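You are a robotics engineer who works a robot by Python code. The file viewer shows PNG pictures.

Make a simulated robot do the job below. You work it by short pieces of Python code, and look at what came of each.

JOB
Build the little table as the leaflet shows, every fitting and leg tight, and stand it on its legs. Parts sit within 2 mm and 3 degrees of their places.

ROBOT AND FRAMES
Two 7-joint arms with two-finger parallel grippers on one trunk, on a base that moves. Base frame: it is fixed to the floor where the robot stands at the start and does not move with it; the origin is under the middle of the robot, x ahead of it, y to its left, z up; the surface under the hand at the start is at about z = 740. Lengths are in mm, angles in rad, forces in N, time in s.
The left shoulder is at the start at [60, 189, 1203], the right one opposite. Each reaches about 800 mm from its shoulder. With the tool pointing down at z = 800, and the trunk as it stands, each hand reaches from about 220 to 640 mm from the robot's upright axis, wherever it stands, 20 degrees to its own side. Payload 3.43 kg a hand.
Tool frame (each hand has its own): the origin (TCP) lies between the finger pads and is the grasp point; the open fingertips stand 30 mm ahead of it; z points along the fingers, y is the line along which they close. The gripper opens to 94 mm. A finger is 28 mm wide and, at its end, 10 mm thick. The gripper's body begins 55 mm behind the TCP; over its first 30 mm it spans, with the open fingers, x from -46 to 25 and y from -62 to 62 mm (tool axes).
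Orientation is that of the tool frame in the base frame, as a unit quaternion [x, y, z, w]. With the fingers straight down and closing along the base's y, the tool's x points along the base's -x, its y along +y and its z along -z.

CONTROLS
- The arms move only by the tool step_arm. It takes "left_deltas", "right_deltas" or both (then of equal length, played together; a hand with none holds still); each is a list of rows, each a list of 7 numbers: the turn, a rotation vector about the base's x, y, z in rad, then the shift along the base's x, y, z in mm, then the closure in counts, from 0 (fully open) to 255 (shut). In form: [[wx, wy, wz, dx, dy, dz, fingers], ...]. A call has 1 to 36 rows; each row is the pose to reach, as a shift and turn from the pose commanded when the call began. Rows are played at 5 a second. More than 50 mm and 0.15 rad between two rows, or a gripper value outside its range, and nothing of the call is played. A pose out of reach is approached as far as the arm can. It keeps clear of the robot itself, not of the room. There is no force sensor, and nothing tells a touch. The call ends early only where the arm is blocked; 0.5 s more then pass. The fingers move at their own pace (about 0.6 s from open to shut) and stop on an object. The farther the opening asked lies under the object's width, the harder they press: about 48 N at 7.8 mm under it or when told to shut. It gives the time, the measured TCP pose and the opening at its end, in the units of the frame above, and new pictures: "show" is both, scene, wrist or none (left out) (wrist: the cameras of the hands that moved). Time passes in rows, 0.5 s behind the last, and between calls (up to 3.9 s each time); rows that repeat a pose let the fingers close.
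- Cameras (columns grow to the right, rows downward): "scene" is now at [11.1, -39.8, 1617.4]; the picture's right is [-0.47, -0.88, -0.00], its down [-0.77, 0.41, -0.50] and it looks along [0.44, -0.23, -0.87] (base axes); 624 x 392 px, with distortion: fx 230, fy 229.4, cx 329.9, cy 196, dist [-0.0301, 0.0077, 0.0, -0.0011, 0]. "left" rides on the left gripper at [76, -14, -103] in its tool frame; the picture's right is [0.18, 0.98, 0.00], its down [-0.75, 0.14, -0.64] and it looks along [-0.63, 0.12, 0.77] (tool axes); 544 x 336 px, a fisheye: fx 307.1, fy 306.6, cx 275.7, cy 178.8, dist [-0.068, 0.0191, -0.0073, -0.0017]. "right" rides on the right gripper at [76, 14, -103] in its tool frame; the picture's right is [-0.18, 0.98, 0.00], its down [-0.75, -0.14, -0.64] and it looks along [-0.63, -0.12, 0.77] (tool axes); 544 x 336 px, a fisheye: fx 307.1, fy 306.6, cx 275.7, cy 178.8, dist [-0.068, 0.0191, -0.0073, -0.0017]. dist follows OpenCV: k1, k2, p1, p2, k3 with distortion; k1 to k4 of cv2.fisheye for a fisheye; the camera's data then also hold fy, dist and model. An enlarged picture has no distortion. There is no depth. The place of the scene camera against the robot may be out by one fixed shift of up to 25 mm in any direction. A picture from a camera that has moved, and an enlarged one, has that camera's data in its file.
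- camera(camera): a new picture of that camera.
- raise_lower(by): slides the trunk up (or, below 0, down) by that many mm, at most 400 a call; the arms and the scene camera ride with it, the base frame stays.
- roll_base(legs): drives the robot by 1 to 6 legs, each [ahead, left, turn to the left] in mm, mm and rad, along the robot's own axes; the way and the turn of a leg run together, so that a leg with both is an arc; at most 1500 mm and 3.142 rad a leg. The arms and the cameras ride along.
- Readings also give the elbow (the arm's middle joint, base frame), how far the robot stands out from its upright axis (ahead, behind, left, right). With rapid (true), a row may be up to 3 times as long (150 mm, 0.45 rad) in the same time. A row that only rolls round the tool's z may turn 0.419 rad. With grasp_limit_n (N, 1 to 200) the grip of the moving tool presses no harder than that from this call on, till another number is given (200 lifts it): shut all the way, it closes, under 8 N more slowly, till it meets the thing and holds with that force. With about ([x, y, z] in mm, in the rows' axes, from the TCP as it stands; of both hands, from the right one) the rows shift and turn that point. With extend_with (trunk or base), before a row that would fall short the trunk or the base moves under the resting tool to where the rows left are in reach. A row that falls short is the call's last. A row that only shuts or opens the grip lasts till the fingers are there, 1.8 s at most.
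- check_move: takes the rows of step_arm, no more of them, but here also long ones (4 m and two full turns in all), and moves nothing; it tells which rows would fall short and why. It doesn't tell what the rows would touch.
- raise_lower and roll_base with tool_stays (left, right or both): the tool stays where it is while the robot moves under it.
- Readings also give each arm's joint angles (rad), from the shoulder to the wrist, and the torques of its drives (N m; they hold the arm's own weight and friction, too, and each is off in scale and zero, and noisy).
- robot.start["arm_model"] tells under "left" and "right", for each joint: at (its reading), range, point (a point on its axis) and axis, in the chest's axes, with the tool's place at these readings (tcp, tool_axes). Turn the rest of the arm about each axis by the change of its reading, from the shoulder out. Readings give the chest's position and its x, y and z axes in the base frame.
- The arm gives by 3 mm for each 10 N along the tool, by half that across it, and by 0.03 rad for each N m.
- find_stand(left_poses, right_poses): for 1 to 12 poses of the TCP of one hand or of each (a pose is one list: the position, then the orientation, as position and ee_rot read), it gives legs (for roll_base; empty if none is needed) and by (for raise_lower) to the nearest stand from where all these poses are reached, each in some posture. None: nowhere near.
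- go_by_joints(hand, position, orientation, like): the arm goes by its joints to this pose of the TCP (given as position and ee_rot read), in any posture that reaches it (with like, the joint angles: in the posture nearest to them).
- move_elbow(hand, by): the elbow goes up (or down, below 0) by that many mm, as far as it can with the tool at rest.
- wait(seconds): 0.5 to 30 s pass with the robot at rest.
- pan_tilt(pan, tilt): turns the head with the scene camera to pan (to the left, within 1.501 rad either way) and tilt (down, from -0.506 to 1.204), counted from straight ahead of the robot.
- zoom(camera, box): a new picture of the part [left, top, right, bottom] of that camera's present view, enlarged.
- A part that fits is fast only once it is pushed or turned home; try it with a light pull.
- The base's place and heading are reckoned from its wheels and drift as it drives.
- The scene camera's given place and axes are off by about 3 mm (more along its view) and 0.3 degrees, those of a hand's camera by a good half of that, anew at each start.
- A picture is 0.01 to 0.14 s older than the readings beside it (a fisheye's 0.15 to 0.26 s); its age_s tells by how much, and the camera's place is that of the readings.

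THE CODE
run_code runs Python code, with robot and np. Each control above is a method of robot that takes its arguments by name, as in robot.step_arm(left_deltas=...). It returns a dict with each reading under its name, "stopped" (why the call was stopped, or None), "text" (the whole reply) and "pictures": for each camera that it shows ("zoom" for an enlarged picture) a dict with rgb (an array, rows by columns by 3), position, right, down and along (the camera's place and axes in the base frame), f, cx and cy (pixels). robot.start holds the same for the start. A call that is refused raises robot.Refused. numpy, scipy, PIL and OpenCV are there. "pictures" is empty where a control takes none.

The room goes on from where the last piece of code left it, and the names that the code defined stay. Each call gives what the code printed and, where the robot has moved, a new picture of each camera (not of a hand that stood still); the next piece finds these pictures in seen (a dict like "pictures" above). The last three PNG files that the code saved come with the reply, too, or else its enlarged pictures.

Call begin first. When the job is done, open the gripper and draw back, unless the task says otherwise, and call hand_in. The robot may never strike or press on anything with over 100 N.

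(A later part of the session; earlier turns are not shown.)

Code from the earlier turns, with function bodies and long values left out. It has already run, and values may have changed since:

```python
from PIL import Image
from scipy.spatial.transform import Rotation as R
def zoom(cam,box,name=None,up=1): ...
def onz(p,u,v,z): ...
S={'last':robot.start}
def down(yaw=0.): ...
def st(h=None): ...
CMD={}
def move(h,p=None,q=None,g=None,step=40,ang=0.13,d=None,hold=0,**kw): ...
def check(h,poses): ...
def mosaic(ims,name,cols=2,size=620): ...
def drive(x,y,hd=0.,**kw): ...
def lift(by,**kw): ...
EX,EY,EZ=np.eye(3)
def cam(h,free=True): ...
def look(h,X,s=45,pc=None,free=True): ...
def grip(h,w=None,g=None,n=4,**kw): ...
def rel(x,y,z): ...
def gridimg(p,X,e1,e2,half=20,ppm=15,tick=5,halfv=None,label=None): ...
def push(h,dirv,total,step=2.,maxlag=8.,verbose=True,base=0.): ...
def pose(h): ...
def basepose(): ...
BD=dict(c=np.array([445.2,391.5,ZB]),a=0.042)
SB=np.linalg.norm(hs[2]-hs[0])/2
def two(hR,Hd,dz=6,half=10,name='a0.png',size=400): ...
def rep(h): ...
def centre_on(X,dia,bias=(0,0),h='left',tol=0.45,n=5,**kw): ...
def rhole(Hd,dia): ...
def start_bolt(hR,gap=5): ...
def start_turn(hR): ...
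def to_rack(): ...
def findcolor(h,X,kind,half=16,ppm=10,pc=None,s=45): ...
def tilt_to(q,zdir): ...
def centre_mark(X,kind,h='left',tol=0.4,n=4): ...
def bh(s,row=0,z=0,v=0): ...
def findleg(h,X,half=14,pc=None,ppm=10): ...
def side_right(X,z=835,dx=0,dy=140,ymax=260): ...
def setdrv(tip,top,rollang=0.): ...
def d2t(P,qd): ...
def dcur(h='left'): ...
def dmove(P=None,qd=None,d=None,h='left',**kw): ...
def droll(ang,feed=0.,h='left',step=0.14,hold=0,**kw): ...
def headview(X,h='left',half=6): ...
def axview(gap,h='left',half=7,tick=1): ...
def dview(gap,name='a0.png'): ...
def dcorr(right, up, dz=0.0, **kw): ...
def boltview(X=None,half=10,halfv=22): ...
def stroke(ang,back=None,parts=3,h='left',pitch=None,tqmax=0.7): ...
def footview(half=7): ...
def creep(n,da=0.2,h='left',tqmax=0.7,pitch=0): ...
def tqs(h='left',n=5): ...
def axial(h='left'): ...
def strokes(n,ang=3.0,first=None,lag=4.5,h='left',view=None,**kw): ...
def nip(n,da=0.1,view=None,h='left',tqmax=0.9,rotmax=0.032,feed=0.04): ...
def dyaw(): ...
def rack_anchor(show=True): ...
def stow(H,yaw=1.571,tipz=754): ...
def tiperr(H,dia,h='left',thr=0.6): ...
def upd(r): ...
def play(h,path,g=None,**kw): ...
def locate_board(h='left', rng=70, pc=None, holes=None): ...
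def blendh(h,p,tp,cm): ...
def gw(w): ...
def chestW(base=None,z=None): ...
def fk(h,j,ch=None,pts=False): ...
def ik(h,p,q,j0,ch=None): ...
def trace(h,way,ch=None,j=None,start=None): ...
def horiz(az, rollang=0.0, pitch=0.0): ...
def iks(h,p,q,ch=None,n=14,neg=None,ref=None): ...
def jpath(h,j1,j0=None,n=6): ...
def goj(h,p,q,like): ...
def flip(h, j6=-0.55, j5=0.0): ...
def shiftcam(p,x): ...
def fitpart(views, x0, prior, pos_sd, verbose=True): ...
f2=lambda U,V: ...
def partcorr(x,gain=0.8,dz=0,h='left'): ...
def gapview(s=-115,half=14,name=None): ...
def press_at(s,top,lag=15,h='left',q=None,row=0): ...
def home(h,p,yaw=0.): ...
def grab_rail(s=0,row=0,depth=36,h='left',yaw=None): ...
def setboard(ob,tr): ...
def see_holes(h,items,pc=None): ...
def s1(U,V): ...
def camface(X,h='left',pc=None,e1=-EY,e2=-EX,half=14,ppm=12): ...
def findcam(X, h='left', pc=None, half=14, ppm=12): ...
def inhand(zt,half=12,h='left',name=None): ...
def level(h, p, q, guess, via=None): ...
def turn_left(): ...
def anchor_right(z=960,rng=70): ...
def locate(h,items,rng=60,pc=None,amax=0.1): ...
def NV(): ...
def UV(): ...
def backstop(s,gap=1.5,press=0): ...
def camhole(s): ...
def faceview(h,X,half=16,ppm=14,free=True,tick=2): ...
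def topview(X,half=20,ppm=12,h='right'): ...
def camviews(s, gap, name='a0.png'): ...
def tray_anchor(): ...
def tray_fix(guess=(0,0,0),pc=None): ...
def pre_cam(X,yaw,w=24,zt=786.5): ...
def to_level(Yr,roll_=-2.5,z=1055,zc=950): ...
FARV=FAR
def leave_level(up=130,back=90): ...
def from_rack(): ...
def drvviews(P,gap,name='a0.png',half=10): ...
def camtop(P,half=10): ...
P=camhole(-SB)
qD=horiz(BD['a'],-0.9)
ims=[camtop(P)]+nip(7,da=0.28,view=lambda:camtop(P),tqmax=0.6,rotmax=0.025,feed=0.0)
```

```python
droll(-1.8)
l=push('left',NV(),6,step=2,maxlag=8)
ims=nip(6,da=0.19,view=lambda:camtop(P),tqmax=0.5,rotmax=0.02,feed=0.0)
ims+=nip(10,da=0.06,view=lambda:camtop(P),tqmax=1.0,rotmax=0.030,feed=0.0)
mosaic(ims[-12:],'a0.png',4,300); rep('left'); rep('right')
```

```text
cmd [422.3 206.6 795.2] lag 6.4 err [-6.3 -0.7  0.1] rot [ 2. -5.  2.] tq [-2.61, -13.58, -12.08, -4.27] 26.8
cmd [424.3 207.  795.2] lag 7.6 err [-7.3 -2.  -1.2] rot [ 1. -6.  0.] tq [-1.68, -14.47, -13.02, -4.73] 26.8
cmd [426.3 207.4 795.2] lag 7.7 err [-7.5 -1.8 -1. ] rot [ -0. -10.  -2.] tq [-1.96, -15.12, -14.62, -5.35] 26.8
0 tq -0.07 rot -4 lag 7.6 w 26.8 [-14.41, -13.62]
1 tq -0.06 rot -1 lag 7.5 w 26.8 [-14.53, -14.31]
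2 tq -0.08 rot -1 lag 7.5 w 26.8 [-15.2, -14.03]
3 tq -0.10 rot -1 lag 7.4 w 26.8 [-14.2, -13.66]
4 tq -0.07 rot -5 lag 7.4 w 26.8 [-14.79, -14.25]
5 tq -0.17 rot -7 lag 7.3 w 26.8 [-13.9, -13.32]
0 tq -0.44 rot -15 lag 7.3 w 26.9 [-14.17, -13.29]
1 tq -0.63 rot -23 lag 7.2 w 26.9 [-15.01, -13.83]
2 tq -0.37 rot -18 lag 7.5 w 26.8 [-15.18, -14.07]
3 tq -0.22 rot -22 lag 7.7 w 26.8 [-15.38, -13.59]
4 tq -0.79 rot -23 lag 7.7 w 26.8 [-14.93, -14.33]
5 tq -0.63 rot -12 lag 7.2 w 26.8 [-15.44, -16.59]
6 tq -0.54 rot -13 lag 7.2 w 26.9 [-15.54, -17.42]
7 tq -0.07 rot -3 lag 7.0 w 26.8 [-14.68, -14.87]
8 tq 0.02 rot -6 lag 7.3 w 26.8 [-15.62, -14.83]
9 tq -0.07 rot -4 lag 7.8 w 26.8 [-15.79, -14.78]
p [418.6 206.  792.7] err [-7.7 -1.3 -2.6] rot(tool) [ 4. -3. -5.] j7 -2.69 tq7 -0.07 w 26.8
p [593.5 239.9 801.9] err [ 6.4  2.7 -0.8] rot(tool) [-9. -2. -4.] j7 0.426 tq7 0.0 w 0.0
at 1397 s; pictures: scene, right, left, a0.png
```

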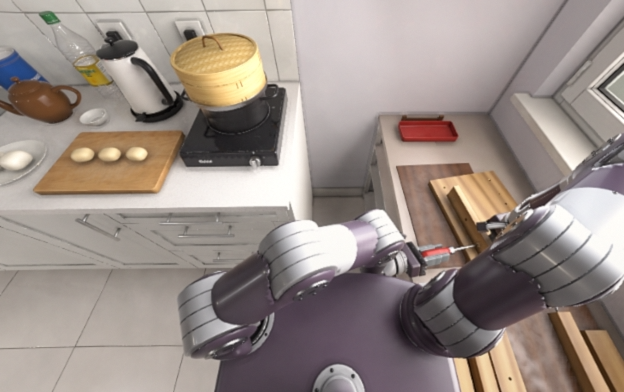

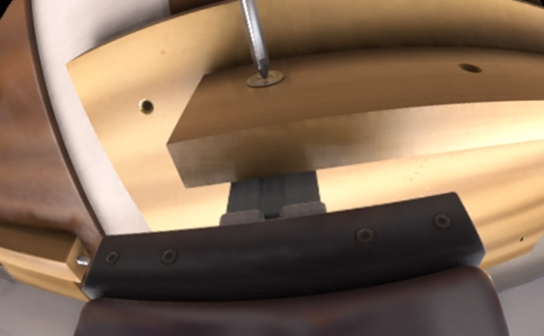

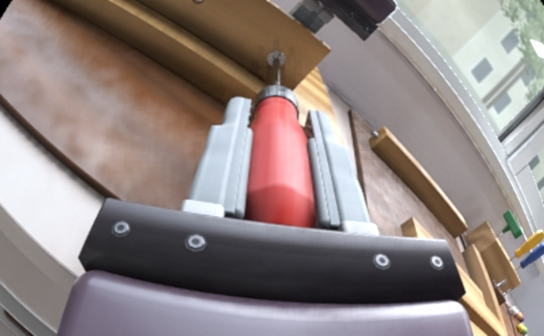

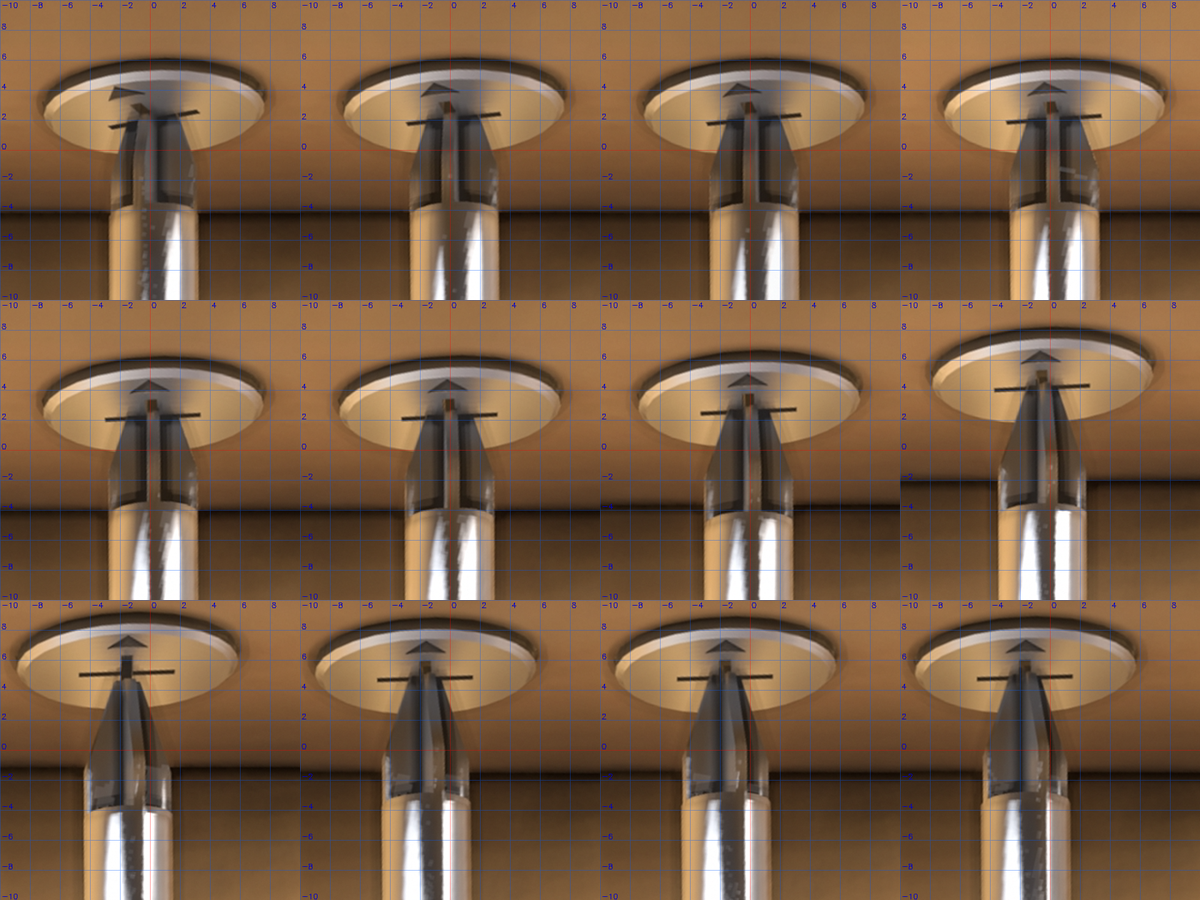

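```python
dmove(d=-NV()*14,step=4); droll(-(0.42+1.571),hold=2)
zr=drvviews(P,3,half=8); rep('left'); rep('right')
```

```text
p [413.4 204.8 795.4] err [0.9 0.  0.2] rot(tool) [2. 5. 1.] j7 -0.717 tq7 -0.06 w 26.8
p [589.2 238.5 800.8] err [ 2.2  1.3 -1.9] rot(tool) [-6.  1. -1.] j7 0.44 tq7 -0.16 w 0.0
at 1402 s; pictures: scene, right, left, a0.png
```

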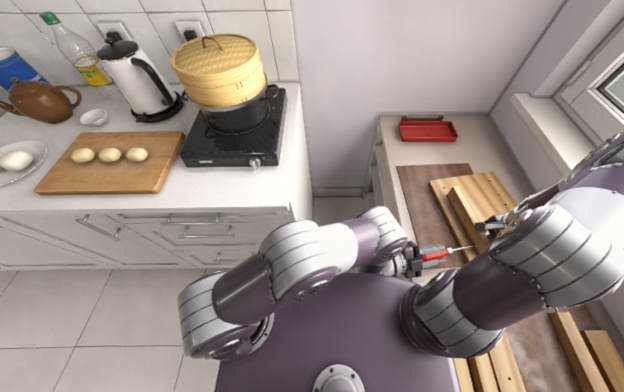

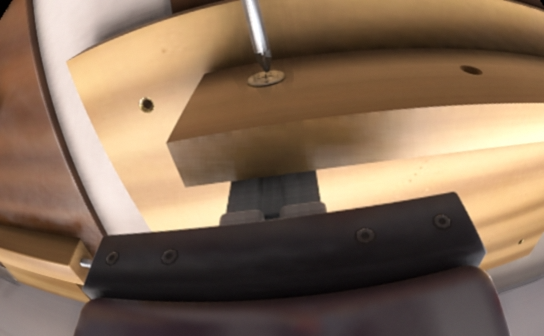

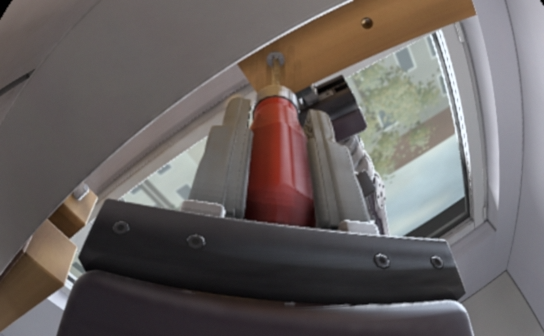

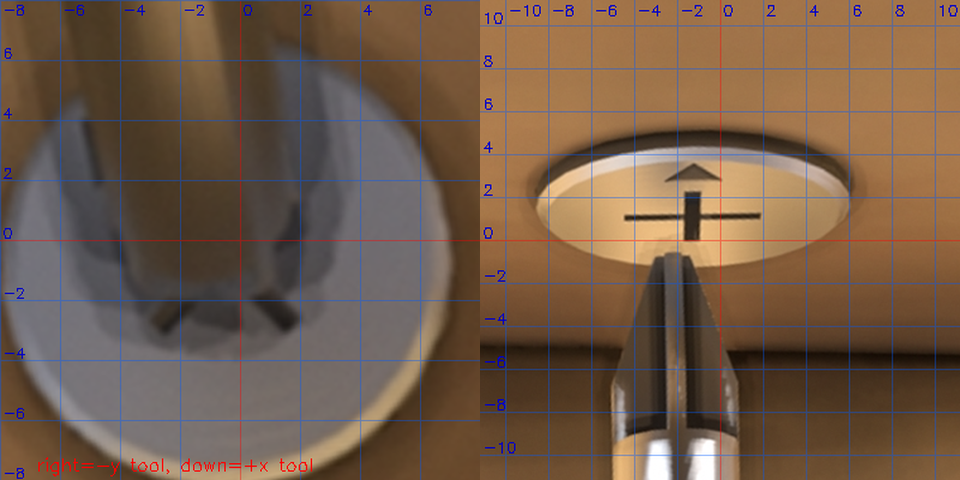

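```python
dmove(d=-UV()*0.6+EZ*0.2,hold=1)
l=push('left',NV(),14,step=2,maxlag=4.5)
ims=[camtop(P)]
move('right',d=-NV()*5,step=2)
l=push('left',NV(),10,step=2,maxlag=10.5)
ims+=[camtop(P)]
mosaic(ims,'a0.png',2,400); rep('left'); rep('right')
```

```text
cmd [414.6 204.6 795.4] lag 0.1 err [-0.1  0.4 -0. ] rot [4. 5. 1.] tq [-0.6, -12.23, -7.74, -1.86] 26.8
cmd [416.6 204.9 795.4] lag 1.9 err [-1.9 -0.3  0.2] rot [2. 9. 3.] tq [-1.37, -12.5, -10.2, -3.1] 26.8
cmd [418.5 205.3 795.4] lag 2.9 err [-2.8 -0.6 -0.6] rot [-2. -1. -2.] tq [-1.59, -13.24, -11.42, -3.86] 26.8
cmd [420.5 205.7 795.4] lag 4.8 err [-4.7 -1.  -0.9] rot [-2. -4.  2.] tq [-2.19, -13.96, -12.57, -4.54] 26.8
cmd [422.5 206.  795.4] lag 8.3 err [-8.4 -0.5 -1.5] rot [-2. -1.  2.] tq [-3.4, -14.95, -15.3, -6.06] 26.8
cmd [424.4 206.4 795.4] lag 10.3 err [-10.3  -1.   -1.6] rot [-2. -1.  2.] tq [-3.5, -15.63, -15.95, -6.16] 26.8
cmd [426.4 206.8 795.4] lag 12.0 err [-12.   -1.2  -1.9] rot [-1. -3.  1.] tq [-2.91, -16.6, -16.89, -6.55] 26.8
p [414.4 205.6 793.5] err [-12.   -1.2  -1.9] rot(tool) [-2. -2. -2.] j7 -0.709 tq7 -0.01 w 26.8
p [589.1 238.5 800.9] err [ 6.9  2.2 -1.8] rot(tool) [-7. -5. -1.] j7 0.436 tq7 -0.1 w 0.0
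at 1407 s; pictures: scene, a0.png
```

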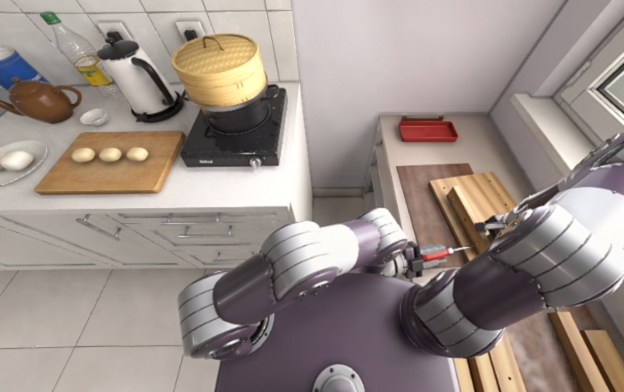

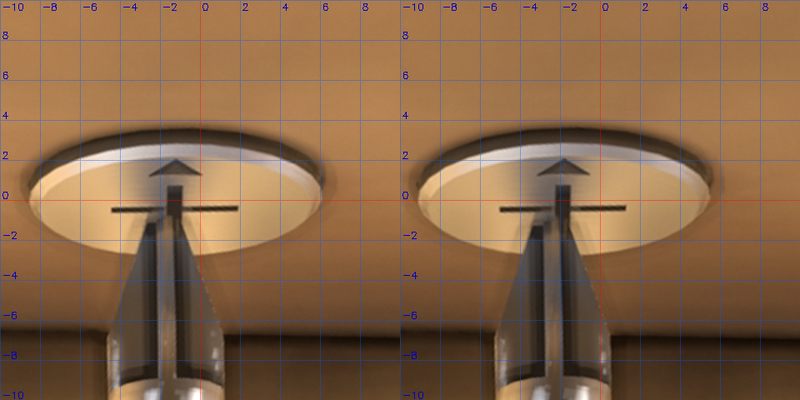

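```python
move('right',d=NV()*4,step=2); dmove(d=-NV()*15,step=4,hold=2)
a=axview(2,half=8,tick=2); b_=camtop(P,8)
droll(1.571,hold=2)
c=axview(2,half=8,tick=2); d_=camtop(P,8)
mosaic([a,b_,c,d_],'a0.png',2,480); rep('left')
```

```text
p [410.7 204.5 795.7] err [-0.9  0.6  0.2] rot(tool) [ 6. -1. -3.] j7 -2.279 tq7 0.03 w 26.8
at 1412 s; pictures: scene, left, a0.png
```

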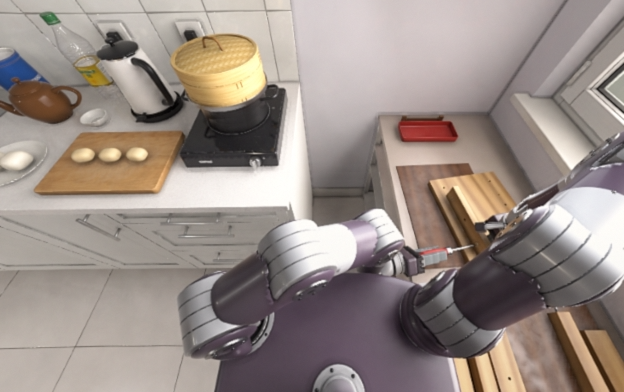

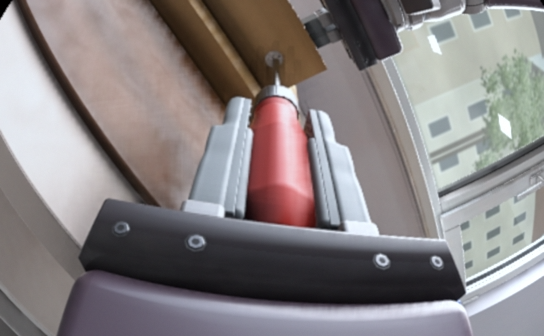

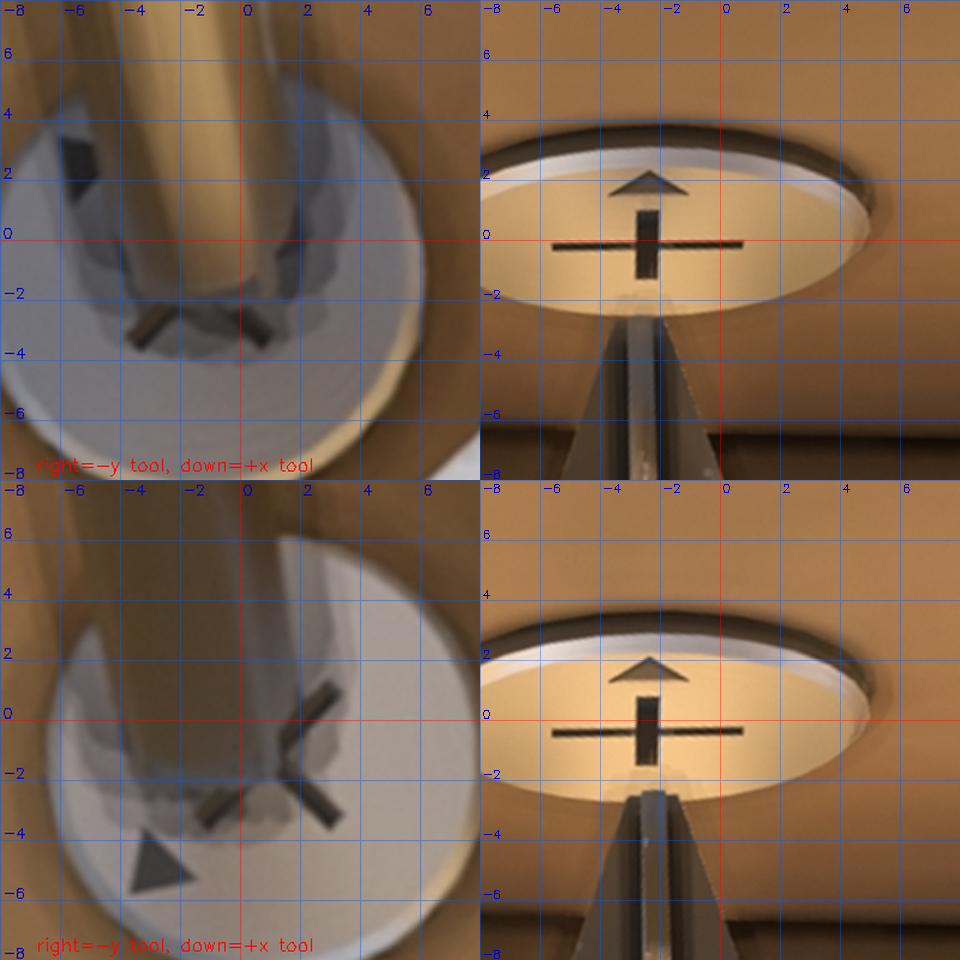

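```python
setdrv([0.5,0.17,145],[0.5,0,-45])
P0,q0=dcur()
dmove(P0-EZ*1.5+UV()*0.2+NV()*0.5,tilt_to(q0,NV()),hold=2)
mosaic([axview(1.5,half=8,tick=2),camtop(P,8)],'a0.png',2,480); rep('left')
```

```text
p [412.5 205.4 795.1] err [ 0.6  0.1 -0.2] rot(tool) [ 6. -5. -1.] j7 -2.278 tq7 -0.02 w 26.8
at 1412 s; pictures: scene, a0.png
```

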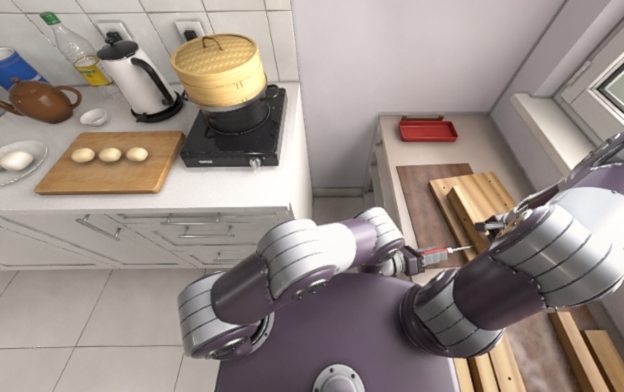

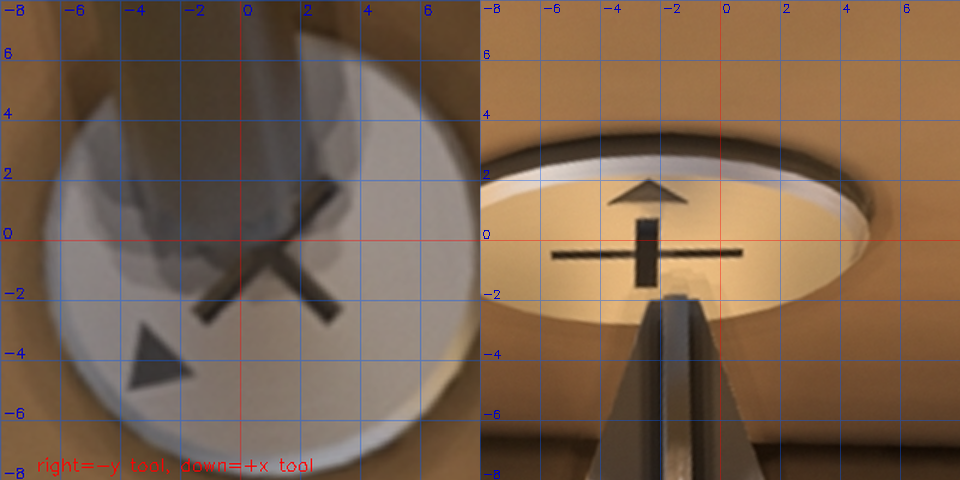

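```python
dmove(d=UV()*0.85-EZ*0.15,hold=2)
a=camtop(P,8)
l=push('left',NV(),10,step=2,maxlag=3.2)
mosaic([a,camtop(P,8)],'a0.png',2,480); rep('left')
```

```text
cmd [413.7 206.5 795.2] lag -0.5 err [0.3 1.2 0.1] rot [-4.  5. -0.] tq [0.21, -11.34, -8.38, -2.24] 26.8
cmd [415.7 206.9 795.2] lag -1.2 err [1.2 0.  0.3] rot [-5.  8. -2.] tq [0.84, -12.27, -8.68, -1.81] 26.8
cmd [417.6 207.2 795.2] lag 1.6 err [-1.7  0.1 -0.5] rot [-4.  6. -4.] tq [0.28, -12.83, -9.2, -2.26] 26.8
cmd [419.6 207.6 795.2] lag 3.6 err [-3.6 -0.5 -0.8] rot [-8.  3. -2.] tq [-0.53, -13.77, -11.14, -3.6] 26.8
p [416.  207.1 794.4] err [-3.6 -0.5 -0.8] rot(tool) [ 2. -5. -7.] j7 -2.272 tq7 -0.09 w 26.8
at 1416 s; pictures: scene, left, a0.png
```

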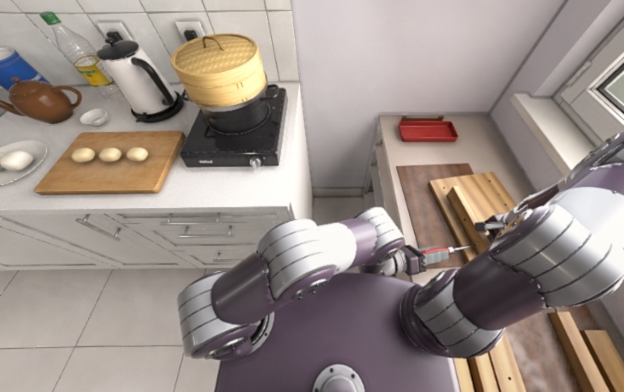

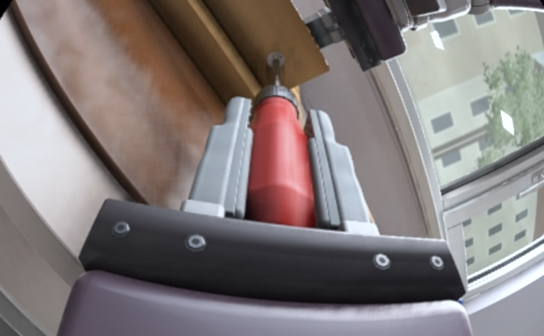

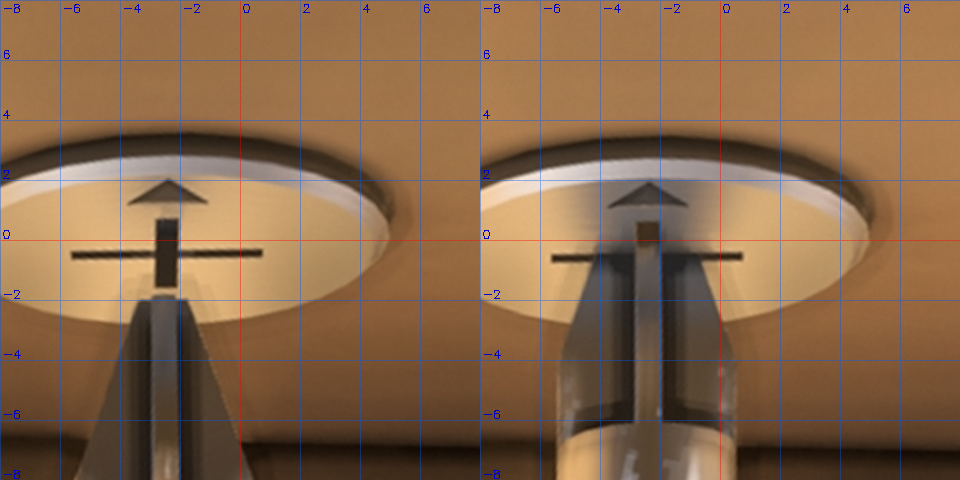

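```python
move('right',d=-NV()*4,step=2)
l=push('left',NV(),12,step=2,maxlag=10.3,verbose=False); print(l)
ims=nip(11,da=0.045,view=lambda:camtop(P),tqmax=1.05,rotmax=0.033,feed=0.0)
mosaic(ims[-12:],'a0.png',4,300); rep('left'); rep('right')
```

```text
[np.float64(5.668360421273111), np.float64(7.67663654500275), np.float64(8.791098318648372), np.float64(10.791098318648363)]
0 tq -0.42 rot -15 lag 11.2 w 26.8 [-16.24, -16.58]
1 tq -0.88 rot -31 lag 11.4 w 26.8 [-16.35, -17.6]
2 tq -0.65 rot -34 lag 10.3 w 26.8 [-15.8, -16.26]
p [417.4 206.6 793.2] err [-10.   -2.5  -1.9] rot(tool) [ -2.   3. -35.] j7 -2.375 tq7 -0.65 w 26.8
p [590.2 238.2 801.7] err [ 8.1  1.9 -1. ] rot(tool) [-11.  -4.  -1.] j7 0.429 tq7 -0.1 w 0.0
at 1420 s; pictures: scene, left, a0.png
```

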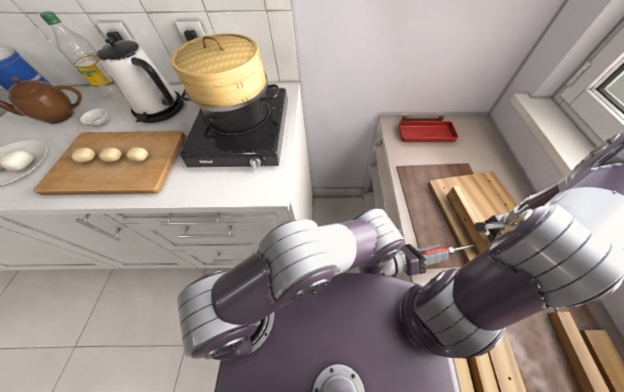

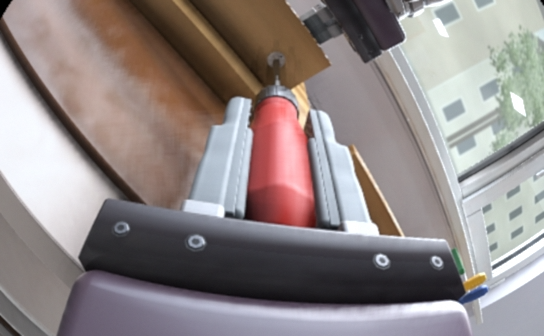

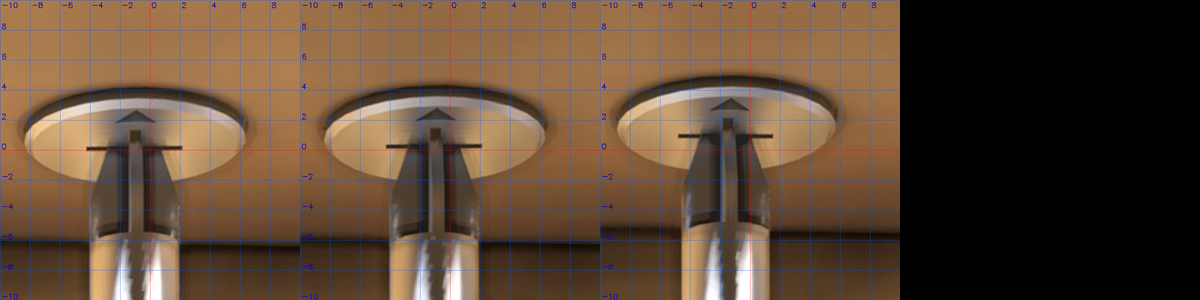

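```python
droll(-0.06); move('right',d=NV()*4,step=2); dmove(d=-NV()*14,step=4); dmove(d=-NV()*50,step=15)
move('right',d=NV()*6); move('right',d=[0,0,110])
dmove(bh(0,v=-130,z=45),horiz(BD['a'],-2.9),hold=2)
pc=cam('left')
ims=[gridimg(look('left',camhole(s),60,pc),camhole(s)-[0,0,8],-UV(),-EZ,24,10,4) for s in (SB,-SB)]
mosaic(ims,'a0.png',2,480)
move('left',[250,200,960],horiz(0.3,-2.5)); st()
```

```text
NOTE: ["left hand out of reach, approached as far as the arm can: row 4 (row 4: the arm would meet the robot's body; short by 12.0 mm and 0.035 rad)"]
(resync)
left p [258.1 217.1 918.8] x [-0.139, 0.486, 0.863] z [0.964, 0.265, 0.006] grip 26.8 j [-0.782, 0.476, 1.025, 1.913, -0.538, -1.815, -2.751]
right p [590.3 239.9 909.5] x [-0.982, -0.186, 0.003] z [-0.003, 0.003, -1.0] grip 0.0 j [0.932, 0.274, 0.473, 1.778, 0.007, 0.616, 0.445]
base [111.373, -37.269, 1.575] chest z 1069.6 out [330.0, 264.0, 280.0, 535.0] t 1429.6 stopped None
at 1430 s; pictures: scene, right, left, a0.png
```

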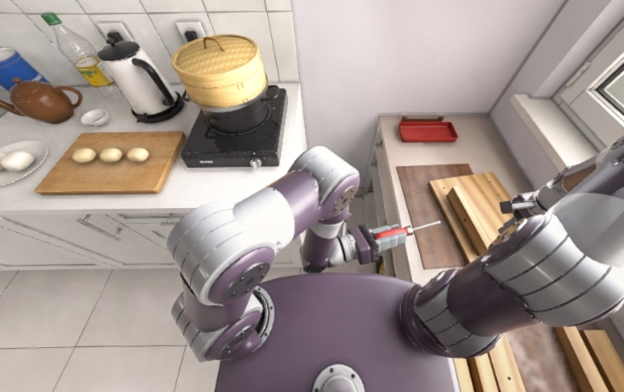

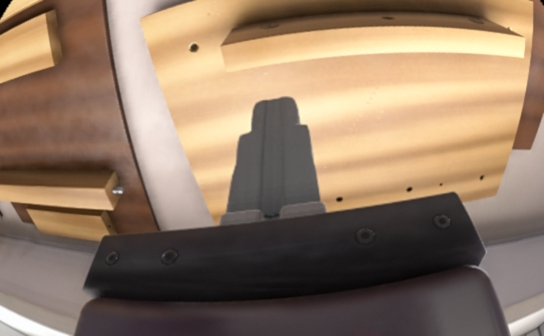

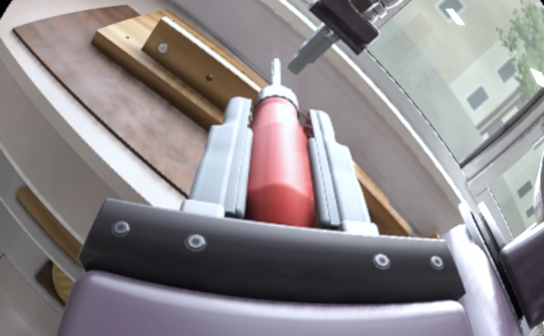

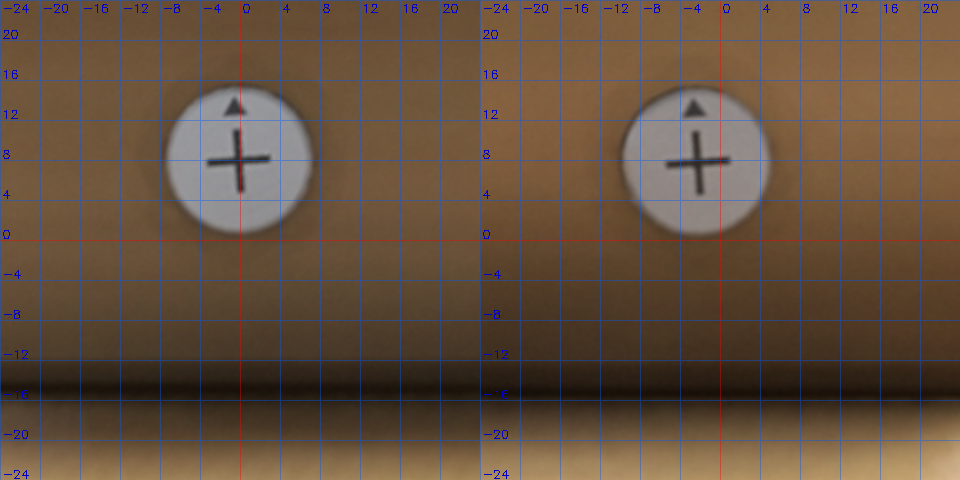

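```python
move('right',bh(0,z=150),down(BD['a']-1.571),g=gw(60),hold=2)
z=look('right',bh(0,z=60),120)
im=gridimg(z,bh(0,z=60),-UV(),-NV(),30,8,5); Image.fromarray(im).save('a0.png'); st('right')
zt=BD['c'][2]+54; C=np.array([572,398,zt]); a0=BD['a']
def railpose(C,a,y0=-1.571): return C-R.from_euler('z',a).apply([95,0,0]),down(a+y0)
way=[(bh(0,z=54),down(a0-1.571))]+[railpose(C,a) for a in np.linspace(a0,np.pi,8)]+[railpose(np.array([540,391,zt]),np.pi)]
print(check('right',way))
```

```text
right p [547.7 318.1 921.8] x [-0.185, 0.983, -0.003] z [-0.002, -0.004, -1.0] grip 60.3 j [0.7, 0.328, 0.433, 1.688, -0.003, 0.696, 2.258]
every row is in reach
at 1433 s; pictures: scene, right, a0.png
```

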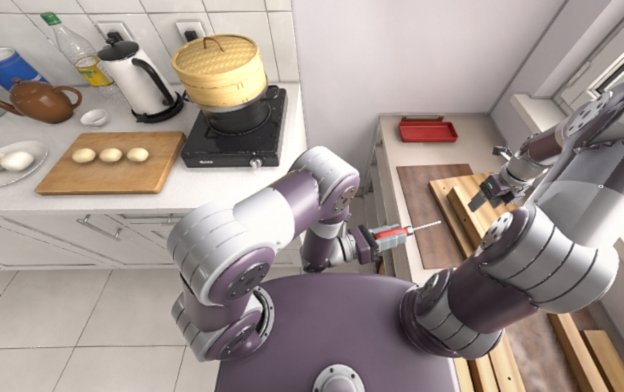

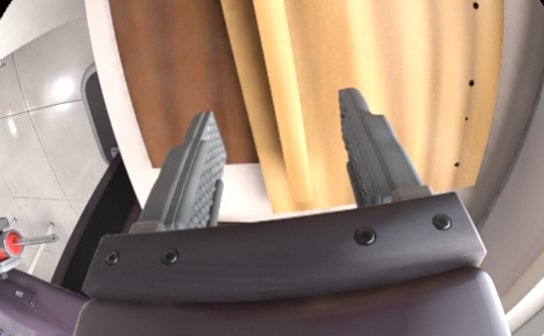

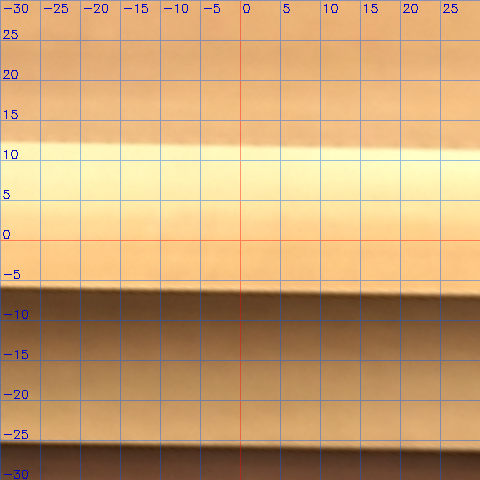

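```python
BD['c']=BD['c']+NV()*2.7; BD['a']-=0.016; a0=BD['a']
grab_rail(h='right',yaw=a0-1.571)
r=move('right',*railpose(C,a0),step=10); rep('right')
for a in np.linspace(a0,np.pi,7)[1:]:
    if r['stopped']: break
    ap=CMD['right'][1].apply([-1,0,0]); ac=(np.arctan2(ap[1],ap[0])+1.571)%(2*np.pi)
    r=play('right',[railpose(C,x) for x in np.linspace(ac,a,9)[1:]]); rep('right')
if not r['stopped']: r=move('right',*railpose(np.array([540,391,zt]),np.pi+0.012),step=8); rep('right')
```

```text
width 22.0
p [550.8 317.8 823.4] err [-0.2  0.3 -1.8] rot(tool) [-2. -1.  2.] j7 2.274 tq7 -0.04 w 22.0
p [479.9 382.8 823. ] err [ 1.6  0.7 -2.2] rot(tool) [-4. -5. 15.] j7 2.536 tq7 -0.72 w 22.1
p [497.9 340.5 824.1] err [ 0.8  1.  -1.1] rot(tool) [-0.  6. 25.] j7 1.929 tq7 -1.1 w 22.1
p [535.7 311.8 823.3] err [ 1.7  0.9 -1.9] rot(tool) [-3. -1. 32.] j7 1.325 tq7 -1.42 w 23.2
p [581.4 303.2 823.3] err [ 1.4 -0.1 -1.9] rot(tool) [-3.  5. 26.] j7 0.712 tq7 -1.39 w 23.2
p [624.8 316.7 823.4] err [ 0.8 -1.8 -1.8] rot(tool) [ 0.  6. 27.] j7 0.182 tq7 -1.32 w 22.9
p [655.7 353.2 824.3] err [ 0.2  0.4 -0.9] rot(tool) [-7.  3. 31.] j7 -0.307 tq7 -1.2 w 22.3
p [666.2 396.1 823.8] err [-0.8 -1.9 -1.4] rot(tool) [-6.  3. 31.] j7 -0.745 tq7 -1.17 w 22.6
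p [637.3 393.  823.2] err [ 2.3  0.8 -2. ] rot(tool) [-2. -5.  5.] j7 -0.75 tq7 -0.27 w 22.0
at 1452 s; pictures: scene, right
```

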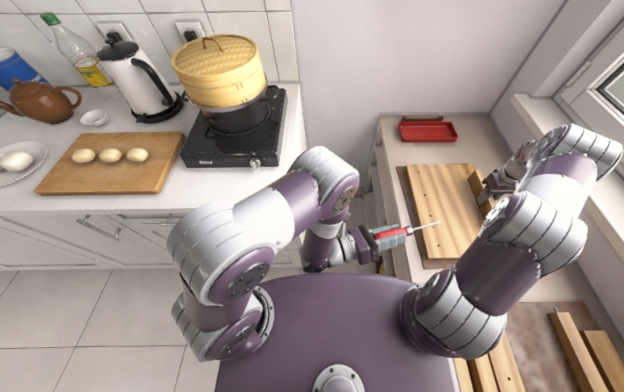

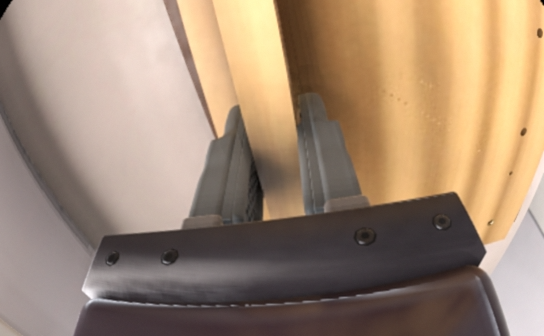

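```python
move('right',d=[1.5,0,0]); grip('right',50); move('right',d=[0,0,80])
BD['c']=np.array([447.,391.,BD['c'][2]]); BD['a']=0.0
move('right',[540,360,900],down(1.2),g=0,hold=2)
NEARV=[(s,0,d) for s,r,d in FARV]
ob,tr=locate('right',NEARV,rng=25,amax=0.06); setboard(ob,tr); print(np.round(ob,1))
```

```text
coarse 45 -0.0 [2.  4.5 0. ] 2 fine
board [447.3 392.7 771.2] -0.0021 res 0.31
[[447.2 350.8 771.2]
 [447.4 434.5 771.2]]
at 1456 s; pictures: scene, right, n.png
```

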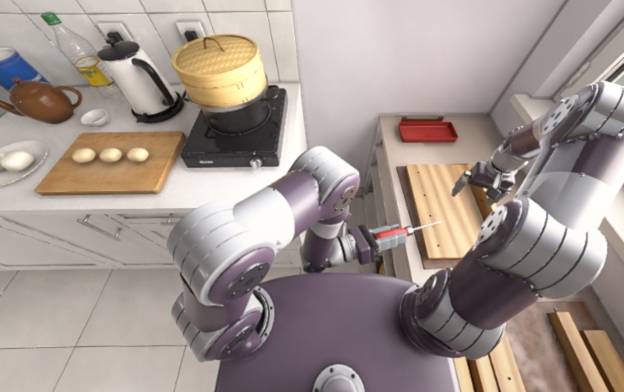

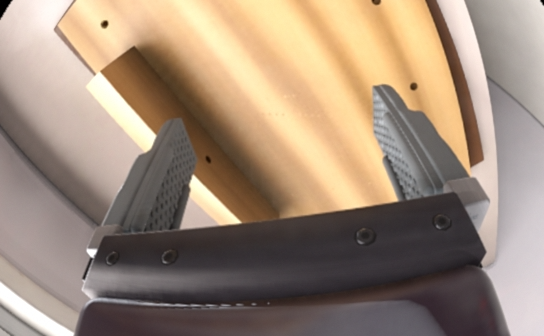

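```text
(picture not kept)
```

```python
def leave_level(up=130,back=90,chest=1140):
    move('right',d=NV()*8); move('right',d=[0,0,up],g=255)
    if back: P=CMD['left'][0]; move('left',P-NV()*back+[0,0,30]); 
    lift(1140-S['last']['chest position'][2])
    move('right',rel(200,-420,1000),down(basepose()[2]-0.8))
    drive(30,-220,basepose()[2])
    move('left',rel(350,-100,960),horiz(0.5,-2.3)); move('left',rel(420,30,960),horiz(1.2,-1.5,0.3))
    home('left',rel(400,200,960),yaw=basepose()[2])
    if chest!=1140: lift(chest-S['last']['chest position'][2])
    drive(30,-220,0)
leave_level(up=10,back=0,chest=1240)
def to_rack(z=1130):
    drive(30,-380,0)
    move('left',rel(300,380,z),down(0.7)); move('left',rel(60,450,z),down(1.57))
    drive(30,-380,-1.571); drive(100,-380,-1.571)
to_rack()
move('left',[720,-480,1130],down(0),hold=2)
pc=cam('left')
Image.fromarray(gridimg(pc,[770,-475,819],-EY,-EX,190,3,20,halfv=90)).save('a0.png'); st()
```

```text
refused it found no way there; nothing moved
NOTE: ['stopped in row 7 (left hand): the arm was blocked; the commanded pose is now the measured one']
STOPPED stopped in row 7 (left hand): the arm was blocked; the commanded pose is now the measured one
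left [-0.442, 0.23, 0.707, 2.232, 0.293, -0.979, -1.044]
NOTE: ['left hand out of reach, approached as far as the arm can: row 13 (row 13: joint 4, 5 at its end (1 is at the shoulder); short by 13.0 mm and 0.087 rad)']
(resync)
NOTE: ['left hand out of reach, approached as far as the arm can: row 2 (row 2: joint 4, 5 at its end (1 is at the shoulder); short by 21.0 mm and 0.087 rad)']
(resync)
NOTE: ['left hand out of reach, approached as far as the arm can: row 1 (row 1: joint 4, 5 at its end (1 is at the shoulder); short by 20.0 mm and 0.07 rad)']
(resync)
left p [ 443.4 -663.2 1115.1] x [-0.493, 0.845, -0.207] z [0.164, -0.143, -0.976] grip 30.4 j [0.555, 0.168, -0.035, 2.574, 2.861, -0.23, -2.894]
right p [-317.6 -579.8 1107.5] x [0.716, 0.698, 0.002] z [0.002, 0.001, -1.0] grip 0.3 j [1.026, -0.047, 0.51, 2.108, -0.002, 0.574, -0.227]
base [100.205, -379.247, -1.573] chest z 1236.0 out [321.0, 238.0, 386.0, 474.0] t 1487.7 stopped None
at 1488 s; pictures: scene, right, left, a0.png
```

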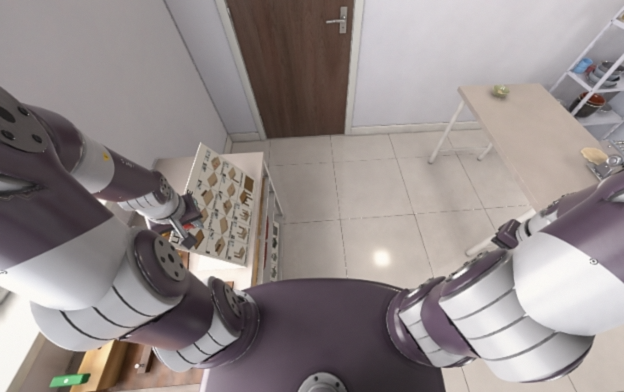

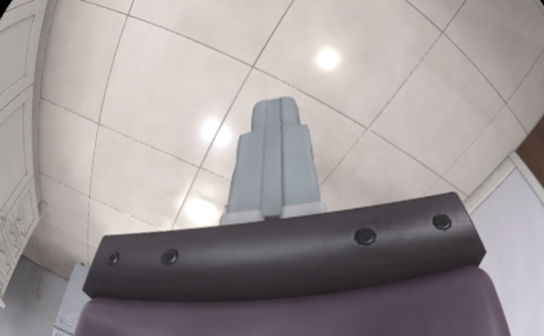

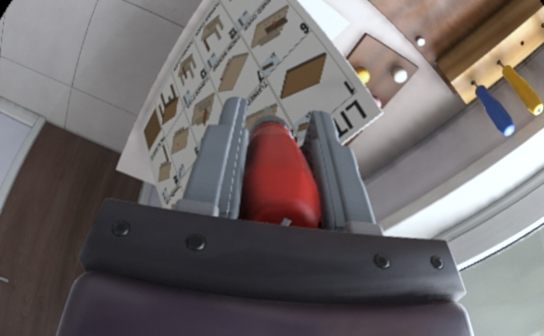

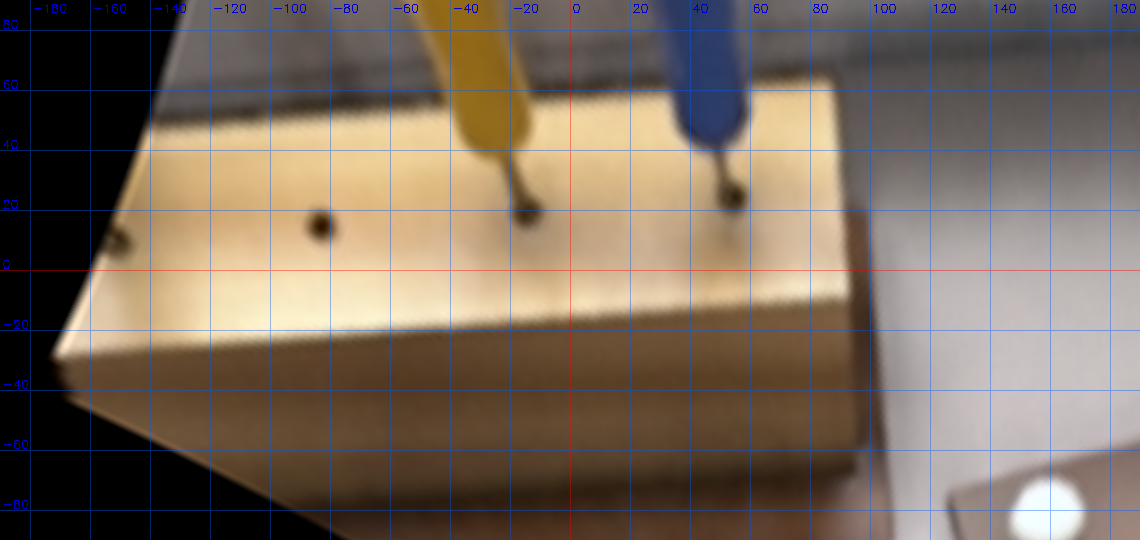

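```python
z=zoom('scene',[130,130,290,290]); Image.fromarray(z['rgb']).resize((800,800)).save('a0.png')
pl=cam('left'); z2=zoom('left',[190,40,370,220]); Image.fromarray(z2['rgb']).resize((700,700)).save('a1.png')
pts=fk('left',S['last']['left_joint angles'],None,True)[2]; print(pts.round(0)); print(S['last']['left_joint torques'])
pc=cam('scene')
for uv,zz in (((200,143),1010),((252,180),745),((246,267),745)): print(onz(pc,*uv,zz).round(0))
```

```text
[[ 292. -439. 1136.]
 [ 292. -439. 1236.]
 [ 306. -462. 1393.]
 [ 336. -509. 1545.]
 [ 371. -567. 1481.]
 [ 412. -633. 1315.]
 [ 423. -643. 1246.]]
[-0.55, -6.07, -5.61, -3.07, -0.06, -0.2, 0.02]
[  614. -1069.  1010.]
[  485. -1083.   745.]
[ 431. -656.  745.]
at 1488 s; pictures: a0.png, a1.png
```

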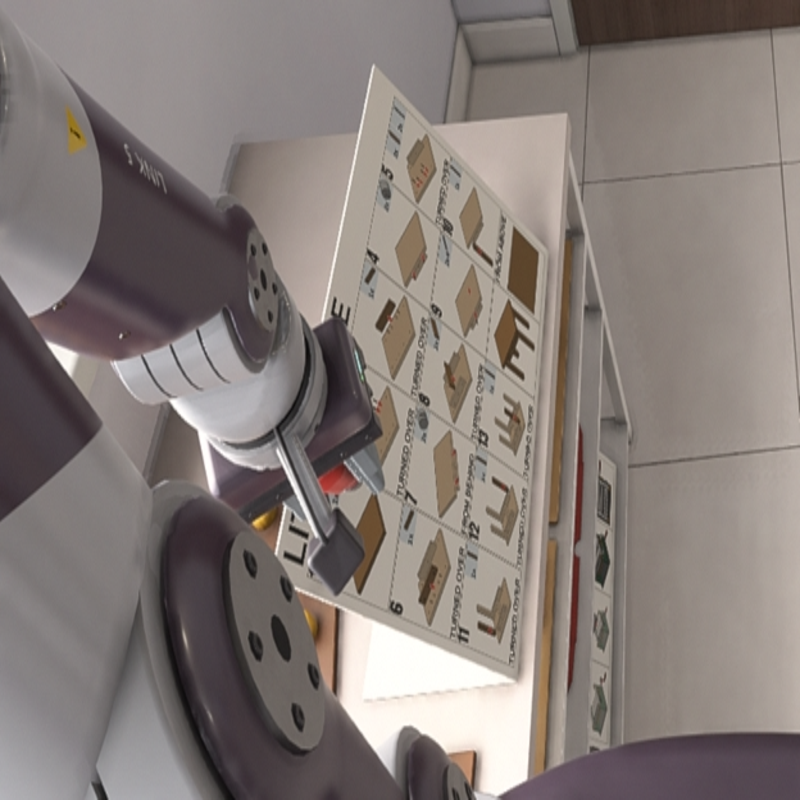

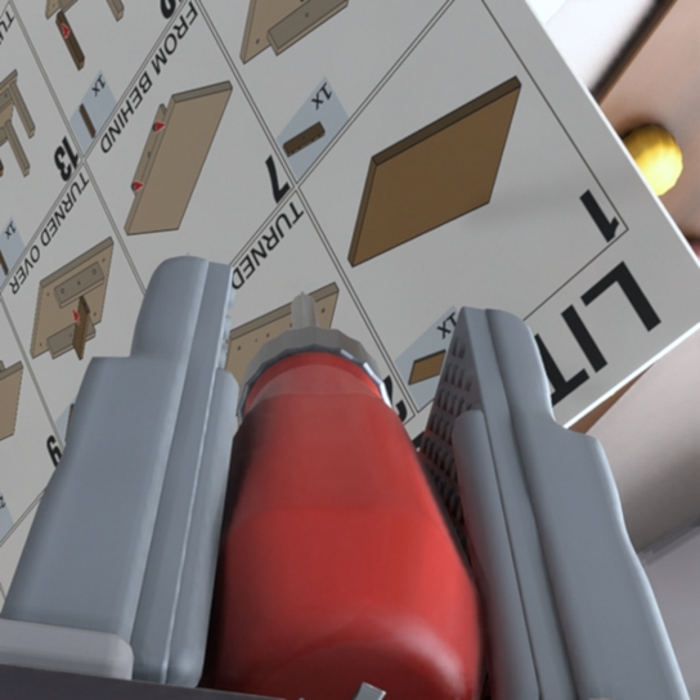

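```python
drive(20,-370,basepose()[2]); drive(20,-370,-2.0)
j=np.array(S['last']['left_joint angles']); j1=j.copy(); j1[4]=0; j1[5]=0.3; j1[6]=0; j1[3]=2.35; j1[2]=0.2
p,q=fk('left',j1); print(p.round(0),pose('left')[0].round(0),q.apply([0,0,1]).round(2))
try:
    goj('left',p,q,j1)
except robot.Refused as e: print('refused',e)
st()
```

```text
[ 211. -785. 1093.] [ 219. -770. 1115.] [ 0.02 -0.12 -0.99]
refused it found no way there; nothing moved
left p [ 218.6 -770.  1115.1] x [-0.109, 0.972, -0.207] z [0.092, -0.198, -0.976] grip 30.4 j [0.557, 0.168, -0.035, 2.573, 2.864, -0.232, -2.897]
right p [-444.  -384.6 1106.7] x [0.937, 0.35, 0.002] z [0.002, 0.001, -1.0] grip 0.3 j [1.028, -0.047, 0.51, 2.108, 0.0, 0.574, -0.23]
base [20.209, -371.144, -1.991] chest z 1236.3 out [322.0, 265.0, 386.0, 475.0] t 1491.2 stopped None
at 1491 s; pictures: scene, right, left
```

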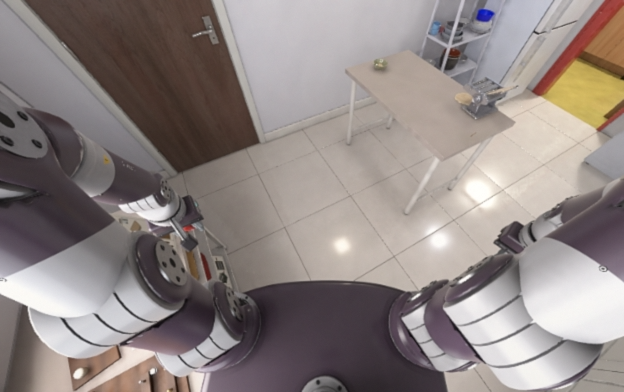

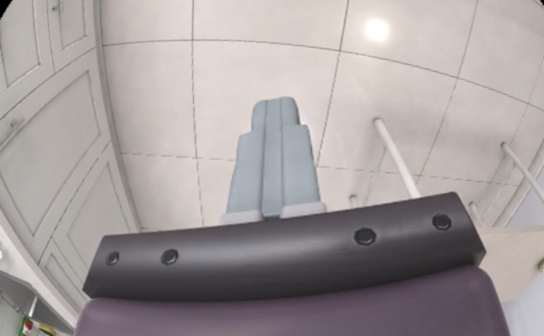

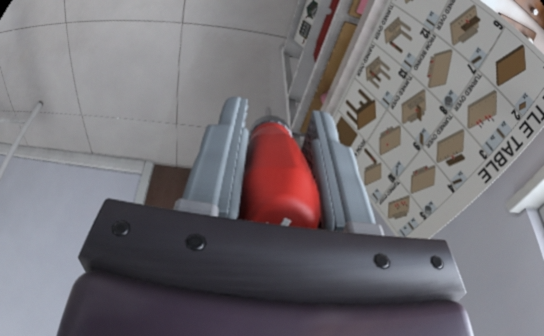

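```python
drive(20,-370,-2.35)
j=np.array(S['last']['left_joint angles'])
j1=j.copy(); j1[3]=2.3; j1[2]=0.1; j1[4]=2.55; j1[5]=-0.4; j1[6]=-2.6
p0,q0=fk('left',j); p,q=fk('left',j1); p=p+CMD['left'][0]-p0
print(p.round(0),check('left',[(p,q)]))
move('left',p,q); st('left')
```

```text
[  87. -873. 1135.] every row is in reach
left p [  86.4 -873.3 1130.7] x [0.216, 0.949, -0.229] z [0.161, -0.266, -0.95] grip 30.4 j [0.559, 0.248, -0.037, 2.375, 2.534, -0.384, -2.58]
at 1494 s; pictures: scene, right, left
```

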